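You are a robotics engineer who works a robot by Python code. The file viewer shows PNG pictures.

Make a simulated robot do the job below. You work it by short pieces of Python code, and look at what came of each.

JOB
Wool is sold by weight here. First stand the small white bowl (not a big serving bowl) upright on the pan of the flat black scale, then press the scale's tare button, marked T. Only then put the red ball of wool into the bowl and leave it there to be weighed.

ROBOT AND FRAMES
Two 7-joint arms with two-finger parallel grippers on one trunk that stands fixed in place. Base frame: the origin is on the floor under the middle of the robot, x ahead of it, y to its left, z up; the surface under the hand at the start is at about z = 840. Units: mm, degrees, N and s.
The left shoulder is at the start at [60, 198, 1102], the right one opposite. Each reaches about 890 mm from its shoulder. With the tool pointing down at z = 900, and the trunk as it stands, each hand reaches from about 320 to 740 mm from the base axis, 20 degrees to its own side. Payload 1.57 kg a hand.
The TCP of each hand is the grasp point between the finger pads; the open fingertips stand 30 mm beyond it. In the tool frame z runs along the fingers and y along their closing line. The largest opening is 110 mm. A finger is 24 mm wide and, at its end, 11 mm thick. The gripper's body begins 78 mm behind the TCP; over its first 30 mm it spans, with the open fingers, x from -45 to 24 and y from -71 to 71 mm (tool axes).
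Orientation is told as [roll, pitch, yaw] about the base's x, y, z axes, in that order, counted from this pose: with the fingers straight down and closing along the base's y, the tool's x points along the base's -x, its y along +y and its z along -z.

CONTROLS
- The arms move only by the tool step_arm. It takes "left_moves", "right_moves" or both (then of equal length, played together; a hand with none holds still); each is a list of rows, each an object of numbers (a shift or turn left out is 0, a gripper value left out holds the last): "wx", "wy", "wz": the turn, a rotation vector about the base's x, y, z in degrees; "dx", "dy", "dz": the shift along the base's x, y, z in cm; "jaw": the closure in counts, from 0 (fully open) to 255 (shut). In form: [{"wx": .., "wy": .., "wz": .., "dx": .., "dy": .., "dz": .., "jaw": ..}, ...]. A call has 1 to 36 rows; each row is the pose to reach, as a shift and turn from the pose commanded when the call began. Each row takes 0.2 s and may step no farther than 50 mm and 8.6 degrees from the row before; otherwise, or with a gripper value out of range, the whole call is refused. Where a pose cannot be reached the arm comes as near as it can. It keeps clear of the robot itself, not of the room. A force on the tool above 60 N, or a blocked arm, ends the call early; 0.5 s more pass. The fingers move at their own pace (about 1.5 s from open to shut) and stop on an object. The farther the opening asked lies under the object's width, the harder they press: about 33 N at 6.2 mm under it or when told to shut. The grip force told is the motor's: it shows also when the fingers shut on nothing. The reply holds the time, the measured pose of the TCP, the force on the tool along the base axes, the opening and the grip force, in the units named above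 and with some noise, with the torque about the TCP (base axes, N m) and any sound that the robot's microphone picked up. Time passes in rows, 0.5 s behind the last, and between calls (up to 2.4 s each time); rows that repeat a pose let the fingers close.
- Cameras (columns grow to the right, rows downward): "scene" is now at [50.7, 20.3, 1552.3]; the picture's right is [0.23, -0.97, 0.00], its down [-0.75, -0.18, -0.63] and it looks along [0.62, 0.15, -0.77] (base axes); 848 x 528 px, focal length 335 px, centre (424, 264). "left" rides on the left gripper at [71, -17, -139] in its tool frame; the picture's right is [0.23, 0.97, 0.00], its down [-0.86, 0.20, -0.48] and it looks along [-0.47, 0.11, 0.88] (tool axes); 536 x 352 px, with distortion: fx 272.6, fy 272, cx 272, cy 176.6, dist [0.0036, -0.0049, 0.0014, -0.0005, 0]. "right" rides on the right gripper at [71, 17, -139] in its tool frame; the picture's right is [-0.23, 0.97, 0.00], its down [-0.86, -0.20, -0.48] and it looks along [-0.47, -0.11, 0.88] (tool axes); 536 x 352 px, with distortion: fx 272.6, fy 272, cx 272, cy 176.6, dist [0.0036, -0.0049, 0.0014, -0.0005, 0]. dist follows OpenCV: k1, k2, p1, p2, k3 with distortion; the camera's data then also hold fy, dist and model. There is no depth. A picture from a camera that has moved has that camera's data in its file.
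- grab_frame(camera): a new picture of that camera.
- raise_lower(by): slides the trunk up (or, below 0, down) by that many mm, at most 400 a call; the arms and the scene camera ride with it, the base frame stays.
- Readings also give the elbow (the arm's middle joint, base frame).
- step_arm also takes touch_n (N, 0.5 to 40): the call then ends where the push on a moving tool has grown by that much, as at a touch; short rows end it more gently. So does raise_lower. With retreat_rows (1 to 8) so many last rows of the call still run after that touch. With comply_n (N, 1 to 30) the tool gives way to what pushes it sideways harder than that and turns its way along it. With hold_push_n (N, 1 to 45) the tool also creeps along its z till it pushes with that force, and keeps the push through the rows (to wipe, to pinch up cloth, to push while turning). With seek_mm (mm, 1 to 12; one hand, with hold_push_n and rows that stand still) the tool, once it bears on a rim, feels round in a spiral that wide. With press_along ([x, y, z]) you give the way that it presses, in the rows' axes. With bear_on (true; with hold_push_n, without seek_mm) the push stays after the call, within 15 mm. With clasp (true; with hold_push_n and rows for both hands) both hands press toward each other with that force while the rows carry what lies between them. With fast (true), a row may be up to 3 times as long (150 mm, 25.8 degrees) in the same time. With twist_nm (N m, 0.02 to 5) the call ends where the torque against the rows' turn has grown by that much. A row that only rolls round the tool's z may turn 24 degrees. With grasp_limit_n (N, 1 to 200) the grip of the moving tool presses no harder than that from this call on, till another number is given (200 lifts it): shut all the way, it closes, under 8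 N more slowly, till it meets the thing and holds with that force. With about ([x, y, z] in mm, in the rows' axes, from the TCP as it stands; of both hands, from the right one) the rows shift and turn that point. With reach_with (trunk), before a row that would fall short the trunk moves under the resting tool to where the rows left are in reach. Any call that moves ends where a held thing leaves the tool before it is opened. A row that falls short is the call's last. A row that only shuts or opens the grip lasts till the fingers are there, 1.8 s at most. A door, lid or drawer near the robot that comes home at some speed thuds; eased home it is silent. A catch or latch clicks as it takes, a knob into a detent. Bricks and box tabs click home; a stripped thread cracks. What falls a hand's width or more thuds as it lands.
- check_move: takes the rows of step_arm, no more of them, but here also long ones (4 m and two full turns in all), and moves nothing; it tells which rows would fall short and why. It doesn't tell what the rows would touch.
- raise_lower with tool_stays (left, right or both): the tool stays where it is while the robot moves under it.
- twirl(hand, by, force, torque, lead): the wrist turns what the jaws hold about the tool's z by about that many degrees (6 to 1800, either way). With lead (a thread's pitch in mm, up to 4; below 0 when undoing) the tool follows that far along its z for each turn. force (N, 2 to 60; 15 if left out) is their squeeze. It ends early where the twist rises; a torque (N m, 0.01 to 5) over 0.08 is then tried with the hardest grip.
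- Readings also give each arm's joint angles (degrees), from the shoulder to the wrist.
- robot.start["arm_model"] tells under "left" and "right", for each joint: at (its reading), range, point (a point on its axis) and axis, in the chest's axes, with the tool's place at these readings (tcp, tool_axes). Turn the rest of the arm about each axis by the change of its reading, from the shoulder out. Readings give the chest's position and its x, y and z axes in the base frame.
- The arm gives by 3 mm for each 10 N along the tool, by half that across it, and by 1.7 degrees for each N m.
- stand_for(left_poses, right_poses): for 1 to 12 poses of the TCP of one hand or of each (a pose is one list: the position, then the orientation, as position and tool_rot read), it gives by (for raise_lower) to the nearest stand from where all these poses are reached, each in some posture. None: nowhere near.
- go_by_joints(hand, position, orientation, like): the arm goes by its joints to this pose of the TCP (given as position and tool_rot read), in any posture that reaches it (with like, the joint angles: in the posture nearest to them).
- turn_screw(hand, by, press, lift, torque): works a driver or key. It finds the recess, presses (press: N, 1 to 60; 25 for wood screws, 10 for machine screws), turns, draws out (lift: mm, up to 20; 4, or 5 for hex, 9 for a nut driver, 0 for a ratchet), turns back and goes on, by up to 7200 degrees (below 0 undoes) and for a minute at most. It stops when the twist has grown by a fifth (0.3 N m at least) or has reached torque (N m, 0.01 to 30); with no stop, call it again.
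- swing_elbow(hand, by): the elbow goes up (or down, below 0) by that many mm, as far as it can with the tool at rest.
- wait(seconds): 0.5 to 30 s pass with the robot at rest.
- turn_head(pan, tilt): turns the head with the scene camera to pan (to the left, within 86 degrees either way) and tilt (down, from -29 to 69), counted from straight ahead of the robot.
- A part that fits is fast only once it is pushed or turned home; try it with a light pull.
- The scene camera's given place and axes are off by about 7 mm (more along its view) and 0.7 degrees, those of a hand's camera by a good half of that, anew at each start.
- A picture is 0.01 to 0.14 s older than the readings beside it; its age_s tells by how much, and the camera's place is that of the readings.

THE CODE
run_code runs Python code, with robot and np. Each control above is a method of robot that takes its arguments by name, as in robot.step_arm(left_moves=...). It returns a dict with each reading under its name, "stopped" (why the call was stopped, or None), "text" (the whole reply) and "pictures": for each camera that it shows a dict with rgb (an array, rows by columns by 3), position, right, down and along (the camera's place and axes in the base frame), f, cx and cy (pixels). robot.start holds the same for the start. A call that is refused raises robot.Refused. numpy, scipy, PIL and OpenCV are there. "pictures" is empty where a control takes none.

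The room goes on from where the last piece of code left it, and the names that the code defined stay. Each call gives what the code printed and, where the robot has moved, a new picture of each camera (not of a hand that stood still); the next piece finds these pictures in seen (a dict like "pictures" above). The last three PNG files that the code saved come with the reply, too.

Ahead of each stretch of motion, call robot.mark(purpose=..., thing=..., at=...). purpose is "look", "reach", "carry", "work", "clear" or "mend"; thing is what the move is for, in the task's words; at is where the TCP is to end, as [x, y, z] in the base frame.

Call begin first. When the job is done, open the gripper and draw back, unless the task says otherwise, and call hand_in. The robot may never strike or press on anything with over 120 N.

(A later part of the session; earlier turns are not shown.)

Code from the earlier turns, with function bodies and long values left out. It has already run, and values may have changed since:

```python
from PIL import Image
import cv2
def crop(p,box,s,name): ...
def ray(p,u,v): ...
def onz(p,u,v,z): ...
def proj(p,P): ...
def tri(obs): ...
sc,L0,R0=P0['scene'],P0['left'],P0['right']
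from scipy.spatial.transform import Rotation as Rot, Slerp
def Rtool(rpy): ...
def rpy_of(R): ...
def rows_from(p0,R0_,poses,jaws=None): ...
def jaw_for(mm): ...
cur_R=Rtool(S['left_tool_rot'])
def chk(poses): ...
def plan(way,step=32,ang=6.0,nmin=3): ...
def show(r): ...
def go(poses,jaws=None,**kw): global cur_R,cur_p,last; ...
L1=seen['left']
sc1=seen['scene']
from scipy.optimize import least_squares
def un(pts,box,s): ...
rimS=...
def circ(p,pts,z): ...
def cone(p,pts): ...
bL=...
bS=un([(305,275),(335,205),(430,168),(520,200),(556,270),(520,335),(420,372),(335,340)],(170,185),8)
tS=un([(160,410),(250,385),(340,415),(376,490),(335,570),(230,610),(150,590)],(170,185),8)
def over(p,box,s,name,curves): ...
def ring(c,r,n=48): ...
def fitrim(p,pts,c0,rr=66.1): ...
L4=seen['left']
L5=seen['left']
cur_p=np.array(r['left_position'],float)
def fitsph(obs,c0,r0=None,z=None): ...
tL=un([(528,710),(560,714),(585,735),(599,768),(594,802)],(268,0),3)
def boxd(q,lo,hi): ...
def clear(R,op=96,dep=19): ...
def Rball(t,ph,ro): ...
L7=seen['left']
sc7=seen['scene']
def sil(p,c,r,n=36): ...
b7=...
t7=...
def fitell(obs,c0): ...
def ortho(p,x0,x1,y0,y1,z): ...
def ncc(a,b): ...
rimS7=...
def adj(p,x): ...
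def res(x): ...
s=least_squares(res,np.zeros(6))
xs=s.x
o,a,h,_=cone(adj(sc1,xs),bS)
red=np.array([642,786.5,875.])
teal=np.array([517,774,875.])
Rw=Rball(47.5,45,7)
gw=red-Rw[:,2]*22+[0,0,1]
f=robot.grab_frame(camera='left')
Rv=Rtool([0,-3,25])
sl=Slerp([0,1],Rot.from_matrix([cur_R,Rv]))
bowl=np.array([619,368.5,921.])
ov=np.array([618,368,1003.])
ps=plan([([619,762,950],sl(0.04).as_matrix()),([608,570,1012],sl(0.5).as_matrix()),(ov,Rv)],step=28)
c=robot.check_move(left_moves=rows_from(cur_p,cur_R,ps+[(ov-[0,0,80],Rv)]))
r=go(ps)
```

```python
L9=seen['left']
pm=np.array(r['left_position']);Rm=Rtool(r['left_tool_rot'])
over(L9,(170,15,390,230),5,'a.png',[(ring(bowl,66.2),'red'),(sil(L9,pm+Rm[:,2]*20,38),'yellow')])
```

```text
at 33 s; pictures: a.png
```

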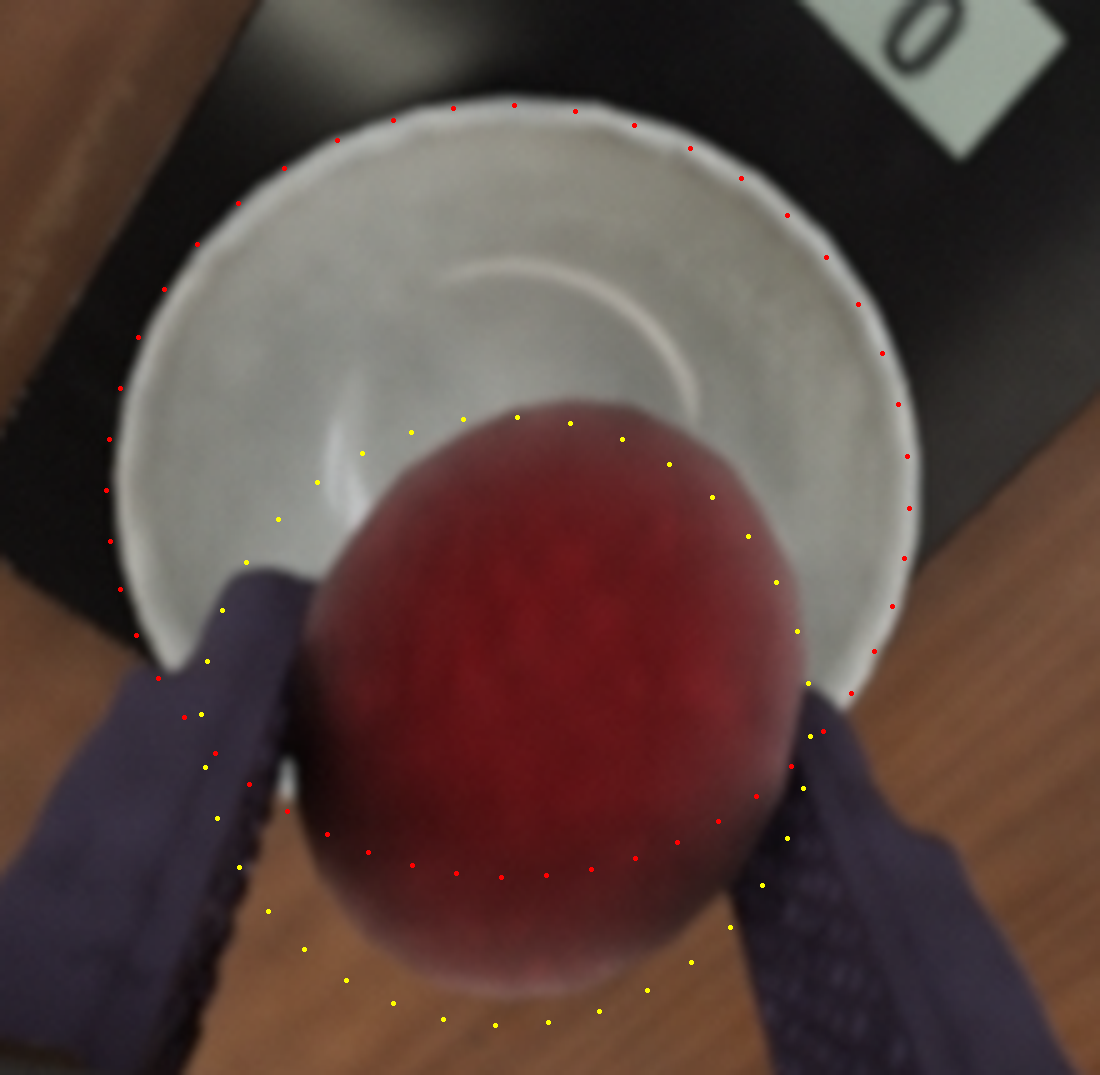

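```python
low=np.array([617,368,930.])
ps=plan([(low,Rv)],step=14)
robot.mark(purpose='carry',thing='red ball of wool',at=[float(x) for x in low])
r=go(ps)
```

```text
time_s: 35.2
left_position: [617.1, 367.8, 930.0]
left_tool_rot: [0.4, -3.1, 25.3]
left_ft_force: [0.1, -0.4, -0.3]
left_wrist_torque: [-0.01, -0.02, 0.0]
left_opening: 54.8
left_grip_force: 7.6
left_joint angles: [22.5, 42.6, 15.8, 68.6, -34.6, 66.4, 26.6]
left_elbow: [282.2, 342.8, 1267.3]
right_position: [391.0, 14.3, 1133.0]
right_tool_rot: [-0.2, 0.2, -0.1]
right_ft_force: [-0.9, -0.3, -0.4]
right_wrist_torque: [0.03, -0.01, -0.02]
right_opening: 109.9
right_grip_force: 0.1
right_joint angles: [-71.0, 18.8, -35.2, 97.3, -5.5, 79.3, 37.7]
right_elbow: [120.4, -191.2, 1408.1]
left joints allow a turn about the tool's z of: [210.0, -180.0]
trunk travel left (down, up): [-550.0, 40.0]
chest position: [2.1, 0.5, 1101.9]
chest axes: [[1.0, 0.0, -0.0018], [0.0, 1.0, -0.001], [0.0018, 0.001, 1.0]]
head pan, tilt: [13.4, 50.6]
at 35 s; pictures: scene, left
```

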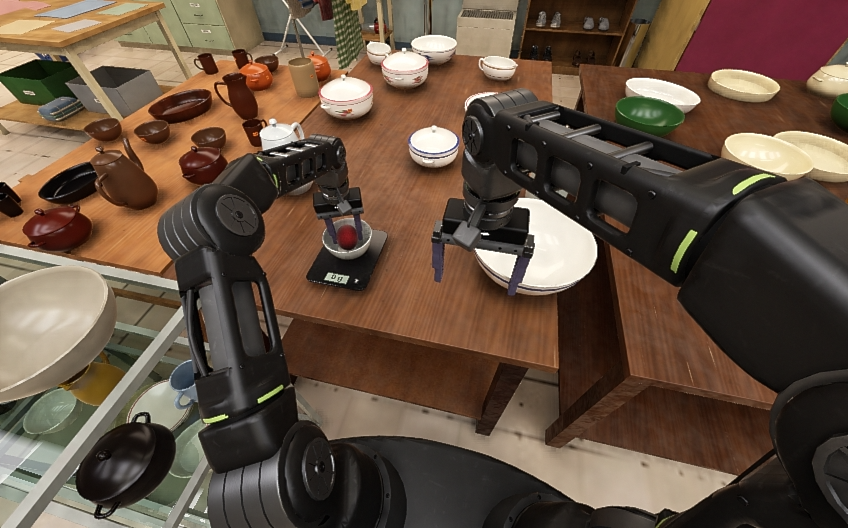

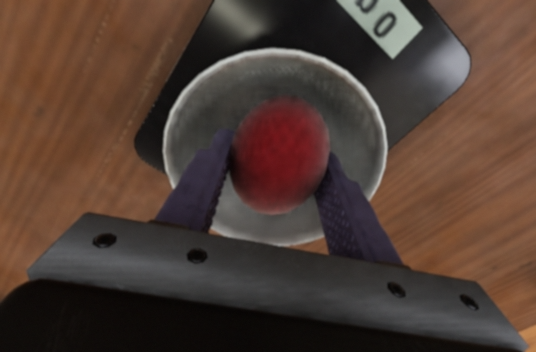

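```python
end=np.array([545,368,1065.])
robot.mark(purpose='clear',thing='red ball of wool',at=[float(x) for x in end])
r=go([(cur_p,cur_R)],[jaw_for(80)])
pts=[low+[0,0,5],low+[0,0,12],low+[0,0,22],low+[-1,0,37],low+[-3,0,57],low+[-10,0,79],low+[-26,0,100],low+[-46,0,118],low+[-63,0,130],end]
jw=[jaw_for(85),jaw_for(90),jaw_for(94),None,0]+[None]*5
r=go([(p,Rv) for p in pts],jw)
```

```text
time_s: 36.0
left_position: [617.1, 368.3, 929.9]
left_tool_rot: [0.3, -2.9, 25.3]
left_ft_force: [0.2, -0.1, -0.2]
left_mean force: [0.05, 0.04, -0.21]
left_wrist_torque: [-0.02, 0.03, -0.02]
left_opening: 79.5
left_grip_force: 0.1
left_joint angles: [22.6, 42.7, 15.8, 68.4, -34.5, 66.5, 26.4]
left_elbow: [278.7, 343.5, 1262.2]
right_position: [390.9, 14.3, 1133.0]
right_tool_rot: [-0.2, 0.2, -0.1]
right_ft_force: [-0.3, -0.6, 0.0]
right_mean force: [0.16, -0.02, 0.12]
right_wrist_torque: [0.03, 0.02, 0.0]
right_opening: 109.9
right_grip_force: 0.1
right_joint angles: [-71.0, 18.8, -35.2, 97.3, -5.5, 79.3, 37.7]
right_elbow: [120.4, -191.2, 1408.1]
left joints allow a turn about the tool's z of: [210.0, -180.0]
trunk travel left (down, up): [-550.0, 40.0]
chest position: [2.1, 0.4, 1101.9]
chest axes: [[1.0, 0.0, -0.0018], [0.0, 1.0, -0.0009], [0.0018, 0.0009, 1.0]]
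head pan, tilt: [13.4, 50.6]
time_s: 38.4
left_position: [544.5, 369.7, 1064.2]
left_tool_rot: [0.1, -3.2, 25.3]
left_ft_force: [-0.4, -0.3, -3.3]
left_wrist_torque: [0.01, 0.0, 0.04]
left_opening: 99.6
left_grip_force: 0.0
left_joint angles: [25.3, 21.5, 20.6, 80.3, -29.4, 75.6, 24.9]
left_elbow: [194.2, 339.7, 1341.8]
right_position: [391.1, 14.4, 1133.0]
right_tool_rot: [-0.2, 0.2, -0.1]
right_ft_force: [1.4, 0.0, -0.7]
right_wrist_torque: [-0.01, 0.01, -0.01]
right_opening: 109.9
right_grip_force: 0.0
right_joint angles: [-70.9, 18.9, -35.2, 97.2, -5.5, 79.3, 37.6]
right_elbow: [119.0, -187.0, 1405.6]
left joints allow a turn about the tool's z of: [200.0, -150.0]
trunk travel left (down, up): [-550.0, 40.0]
chest position: [1.9, 0.5, 1101.8]
chest axes: [[1.0, 0.0, -0.0016], [0.0, 1.0, -0.001], [0.0016, 0.001, 1.0]]
head pan, tilt: [13.4, 50.6]
at 38 s; pictures: scene, left
```

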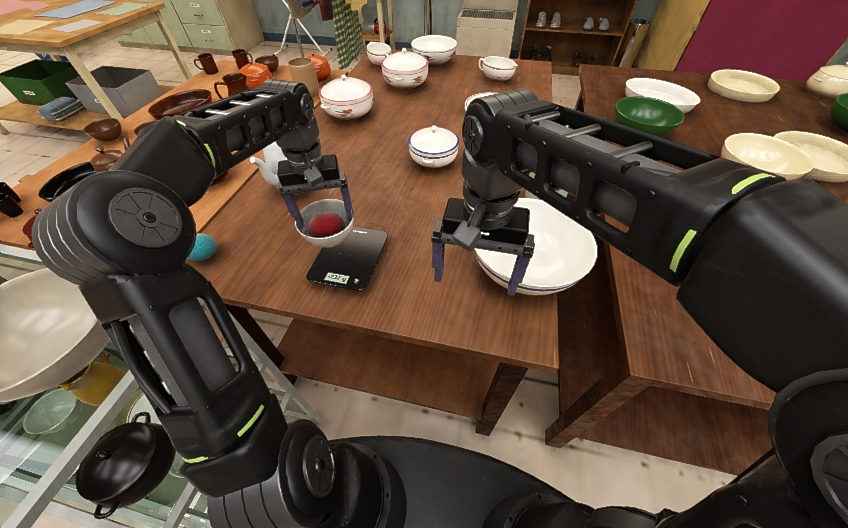

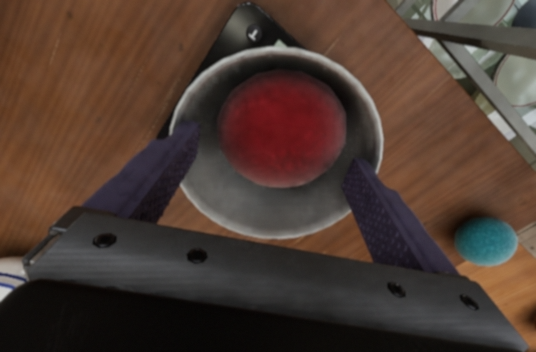

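```python
robot.mark(purpose='mend',thing='small white bowl',at=[617.,368.,939.])
ps=plan([([600,368,1015],Rv),([617,368,975],Rv)],step=13)
r=go(ps)
if not r['stopped'] and r['left_opening']<104 and r['left_ft_force'][2]<-1.5:
    zs=[971,966,961,956,951,947,944,942,940,938,936,934,932]
    r=go([(np.array([617,368,z]),Rv) for z in zs],touch_n=2.5)
```

```text
time_s: 41.1
left_position: [617.0, 368.7, 972.2]
left_tool_rot: [0.2, -3.1, 25.2]
left_ft_force: [0.1, 0.9, -2.2]
left_wrist_torque: [0.01, -0.01, -0.02]
left_opening: 99.7
left_grip_force: 0.0
left_joint angles: [21.9, 40.0, 17.3, 66.0, -33.7, 71.7, 25.5]
left_elbow: [270.8, 340.1, 1276.0]
right_position: [391.0, 14.4, 1133.0]
right_tool_rot: [-0.2, 0.2, -0.1]
right_ft_force: [-1.0, 0.3, -1.0]
right_wrist_torque: [-0.03, -0.01, -0.03]
right_opening: 109.9
right_grip_force: 0.1
right_joint angles: [-71.0, 18.8, -35.2, 97.3, -5.5, 79.3, 37.7]
right_elbow: [121.4, -187.7, 1403.5]
left joints allow a turn about the tool's z of: [200.0, -160.0]
trunk travel left (down, up): [-550.0, 40.0]
chest position: [2.7, 1.7, 1100.8]
chest axes: [[1.0, 0.0, -0.002], [0.0, 1.0, -0.0011], [0.002, 0.0011, 1.0]]
head pan, tilt: [13.4, 50.6]
time_s: 44.0
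left_position: [618.2, 371.0, 937.0]
left_tool_rot: [0.2, -3.1, 25.2]
left_ft_force: [0.3, 1.1, 0.0]
left_wrist_torque: [0.02, 0.02, 0.02]
left_opening: 99.8
left_grip_force: 0.1
left_joint angles: [22.5, 42.0, 16.1, 68.1, -34.2, 67.4, 26.2]
left_elbow: [281.1, 341.5, 1265.6]
right_position: [391.0, 14.4, 1133.0]
right_tool_rot: [-0.2, 0.2, -0.1]
right_ft_force: [-0.3, -0.7, -0.3]
right_wrist_torque: [0.02, -0.04, 0.01]
right_opening: 109.9
right_grip_force: 0.1
right_joint angles: [-71.0, 18.8, -35.2, 97.3, -5.5, 79.3, 37.7]
right_elbow: [121.4, -187.7, 1403.5]
left joints allow a turn about the tool's z of: [210.0, -180.0]
trunk travel left (down, up): [-550.0, 40.0]
chest position: [2.5, 1.6, 1100.8]
chest axes: [[1.0, 0.0, -0.0018], [0.0, 1.0, -0.001], [0.0018, 0.001, 1.0]]
head pan, tilt: [13.4, 50.6]
stopped in row 11 (left hand): the force on the tool changed by as much as was asked; the commanded pose now lies on the row's line, as far along as the tool got
at 44 s; pictures: scene, left
```

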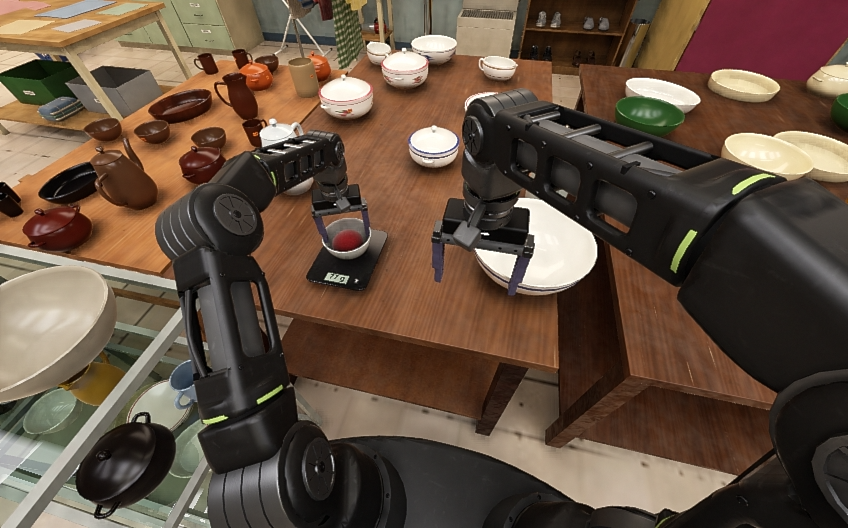

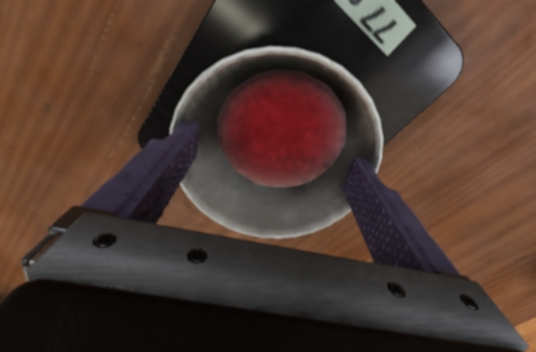

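```python
p0=cur_p.copy()
robot.mark(purpose='mend',thing='small white bowl',at=[float(x) for x in p0])
r=go([(cur_p,cur_R)],[jaw_for(87)])
assert r['left_opening']<90
end=np.array([555,370,1060.])
robot.mark(purpose='clear',thing='red ball of wool',at=[float(x) for x in end])
pts=[p0+d for d in ([0,0,5],[0,0,14],[-1,0,27],[-1,0,44],[-3,0,63],[-10,0,82],[-23,0,99],[-40,0,112],[-55,0,120])]+[end]
jw=[None]*6+[0]+[None]*3
r=go([(p,cur_R) for p in pts],jw)
```

```text
time_s: 45.0
left_position: [617.0, 369.2, 940.6]
left_tool_rot: [0.3, -3.0, 25.3]
left_ft_force: [-0.5, -0.7, 1.7]
left_mean force: [0.08, -0.18, 2.12]
left_wrist_torque: [0.04, -0.01, -0.01]
left_opening: 86.6
left_grip_force: 0.1
left_joint angles: [22.5, 42.0, 16.1, 68.0, -34.1, 67.7, 26.1]
left_elbow: [276.8, 343.9, 1267.5]
right_position: [390.8, 14.1, 1133.0]
right_tool_rot: [-0.2, 0.2, -0.1]
right_ft_force: [0.1, 0.7, 0.5]
right_mean force: [0.15, -0.04, 0.26]
right_wrist_torque: [-0.03, -0.01, 0.02]
right_opening: 109.9
right_grip_force: 0.0
right_joint angles: [-70.9, 18.8, -35.2, 97.3, -5.5, 79.3, 37.6]
right_elbow: [121.4, -187.7, 1403.5]
left joints allow a turn about the tool's z of: [210.0, -180.0]
trunk travel left (down, up): [-550.0, 40.0]
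chest position: [1.7, 0.7, 1100.9]
chest axes: [[1.0, 0.0, -0.0016], [0.0, 1.0, -0.0008], [0.0016, 0.0008, 1.0]]
head pan, tilt: [13.4, 50.6]
time_s: 47.4
left_position: [554.1, 366.6, 1063.2]
left_tool_rot: [0.2, -3.2, 25.3]
left_ft_force: [-0.3, 0.4, 0.2]
left_wrist_torque: [-0.03, 0.02, -0.01]
left_opening: 109.8
left_grip_force: 0.1
left_joint angles: [22.2, 23.2, 17.4, 77.7, -28.8, 76.2, 24.3]
left_elbow: [205.8, 337.2, 1340.3]
right_position: [390.9, 14.2, 1133.0]
right_tool_rot: [-0.2, 0.2, -0.1]
right_ft_force: [0.0, 0.3, 0.6]
right_wrist_torque: [0.02, -0.03, -0.03]
right_opening: 109.9
right_grip_force: 0.1
right_joint angles: [-70.9, 18.9, -35.2, 97.2, -5.5, 79.3, 37.6]
right_elbow: [119.7, -191.1, 1402.8]
left joints allow a turn about the tool's z of: [200.0, -150.0]
trunk travel left (down, up): [-550.0, 40.0]
chest position: [1.6, 0.9, 1100.9]
chest axes: [[1.0, 0.0, -0.0014], [0.0, 1.0, -0.0009], [0.0014, 0.0009, 1.0]]
head pan, tilt: [13.4, 50.6]
at 47 s; pictures: scene, left
```

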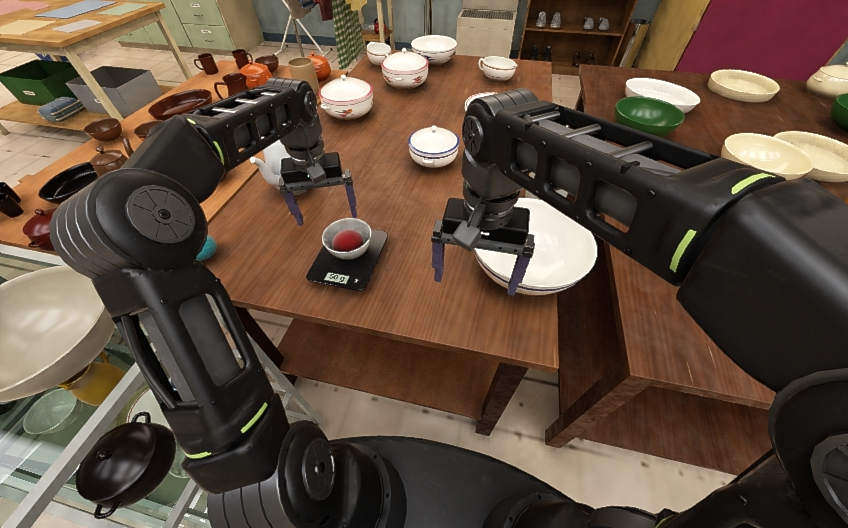

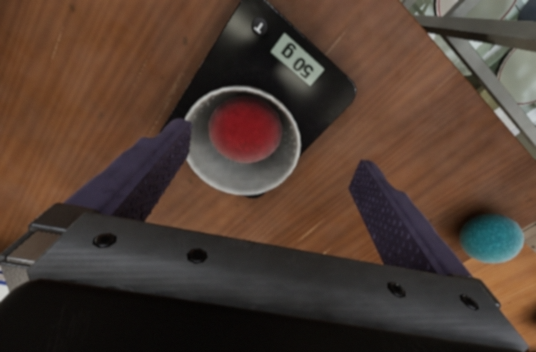

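```python
fs=robot.grab_frame(camera='scene')['pictures']['scene']; fl=robot.grab_frame(camera='left')['pictures']['left']
over(fl,(150,0,380,210),5,'a.png',[(ring(bowl,66.2),'red'),([[515.8,313,860]],'lime')])
A=np.vstack([np.asarray(x['rgb'])[100:320,0:440] for x in (sc1,fs)]).astype(np.uint8)
Image.fromarray(A).resize((1320,1320),Image.LANCZOS).save('b.png')
print('teal',onz(fl,492,238,875))
```

```text
teal [517.81978281 785.78335546 875.        ]
at 47 s; pictures: a.png, b.png
```

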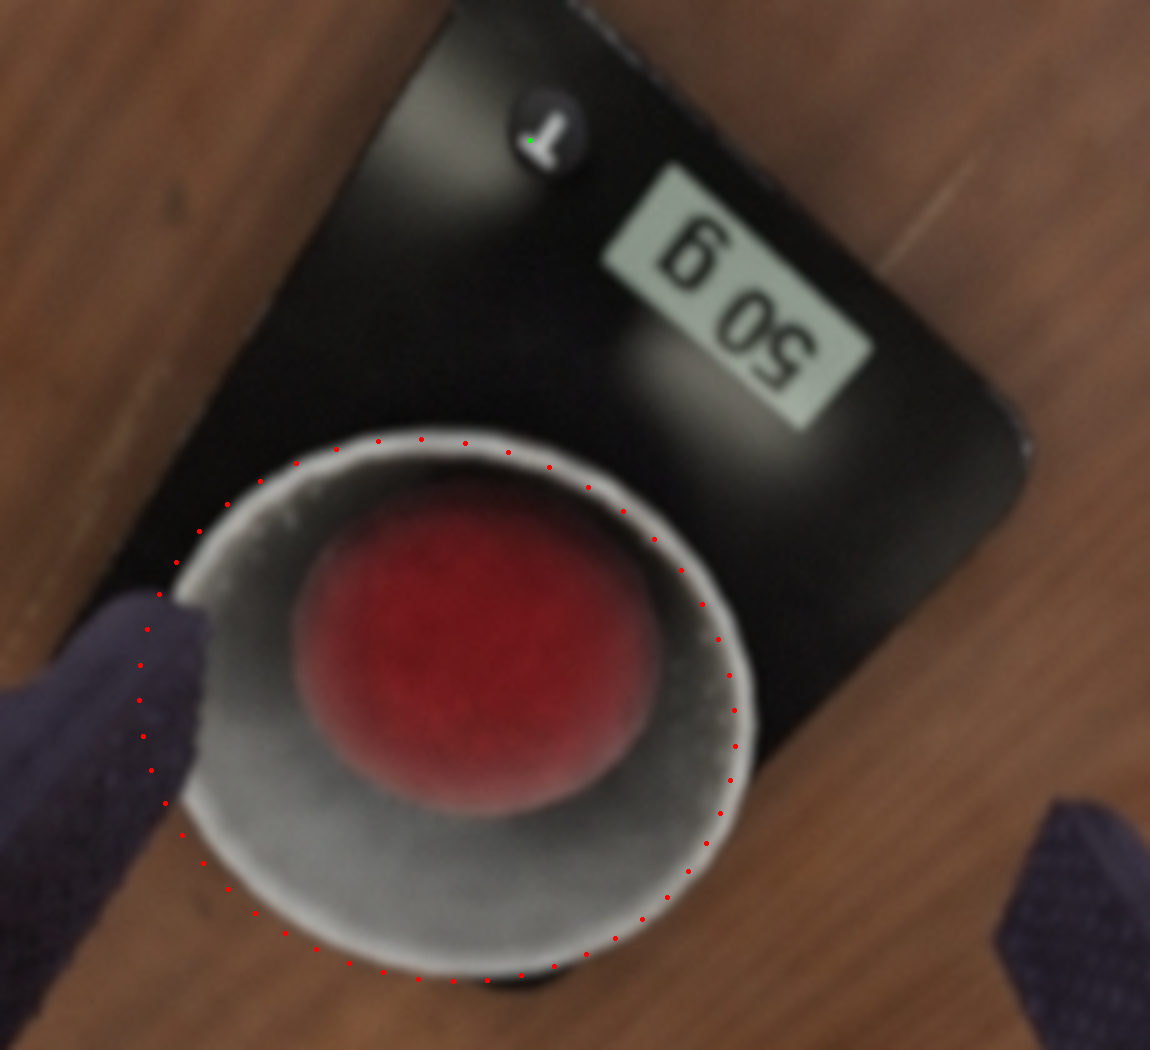

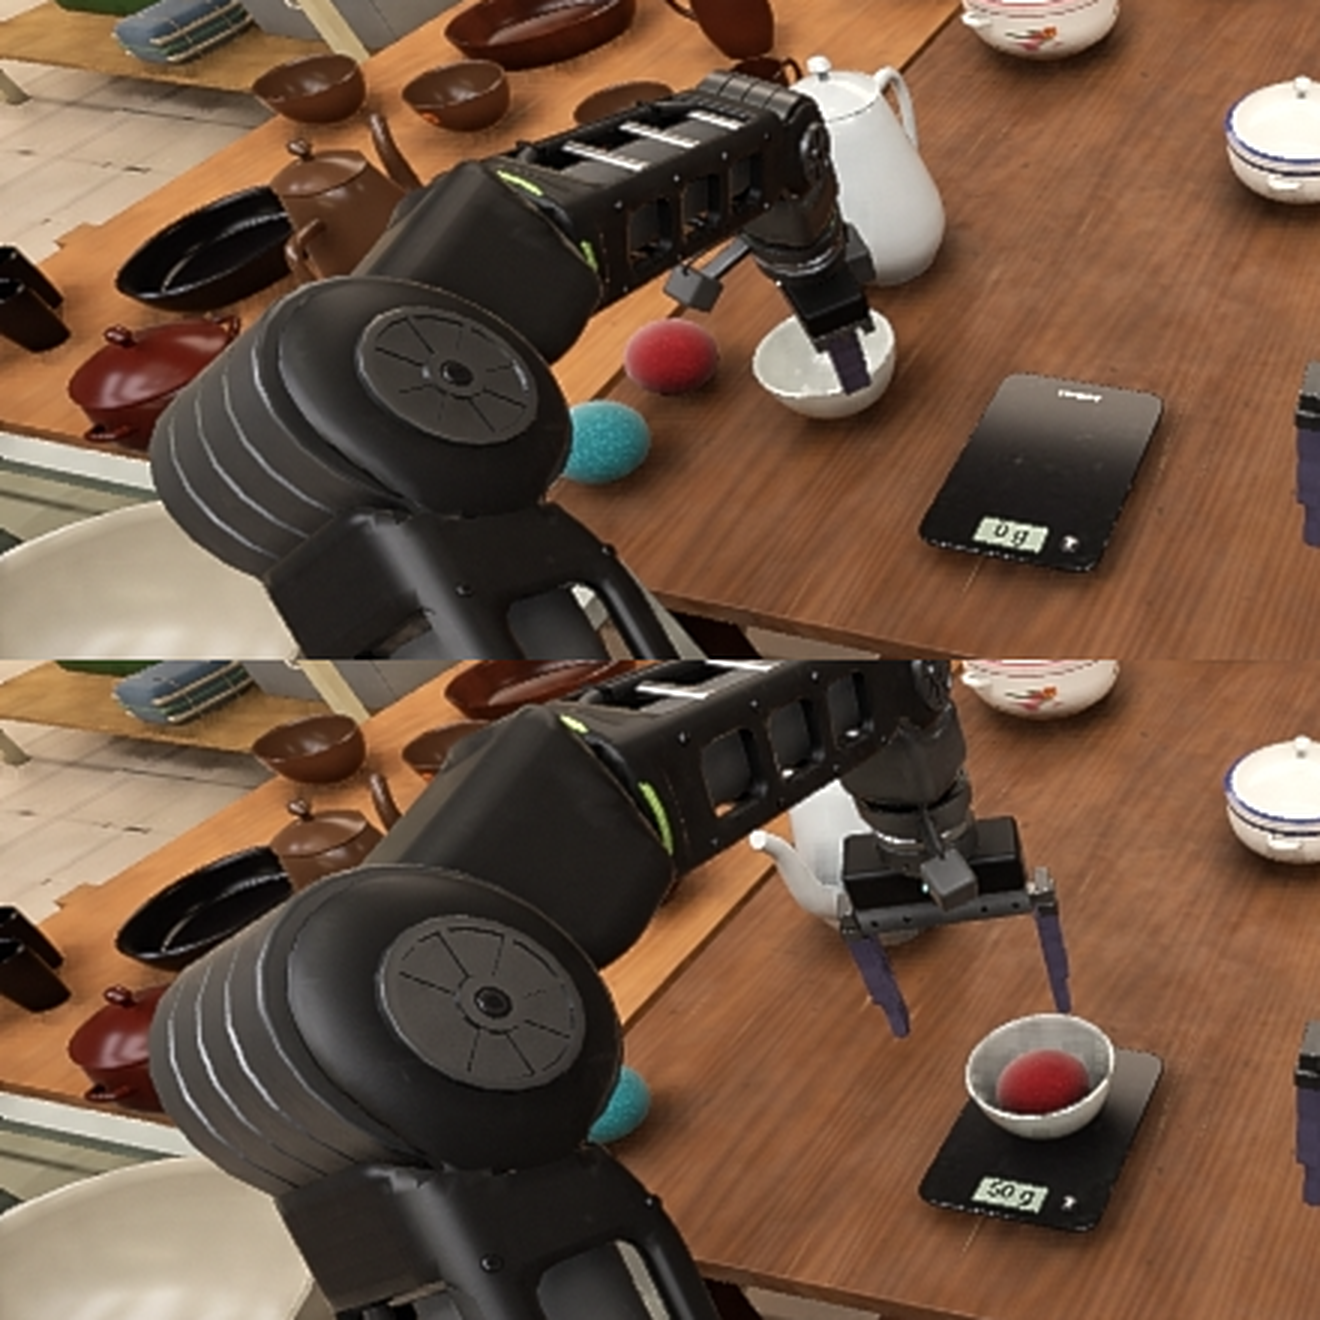

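Request:
hand_in()

```text
Handed in.
```

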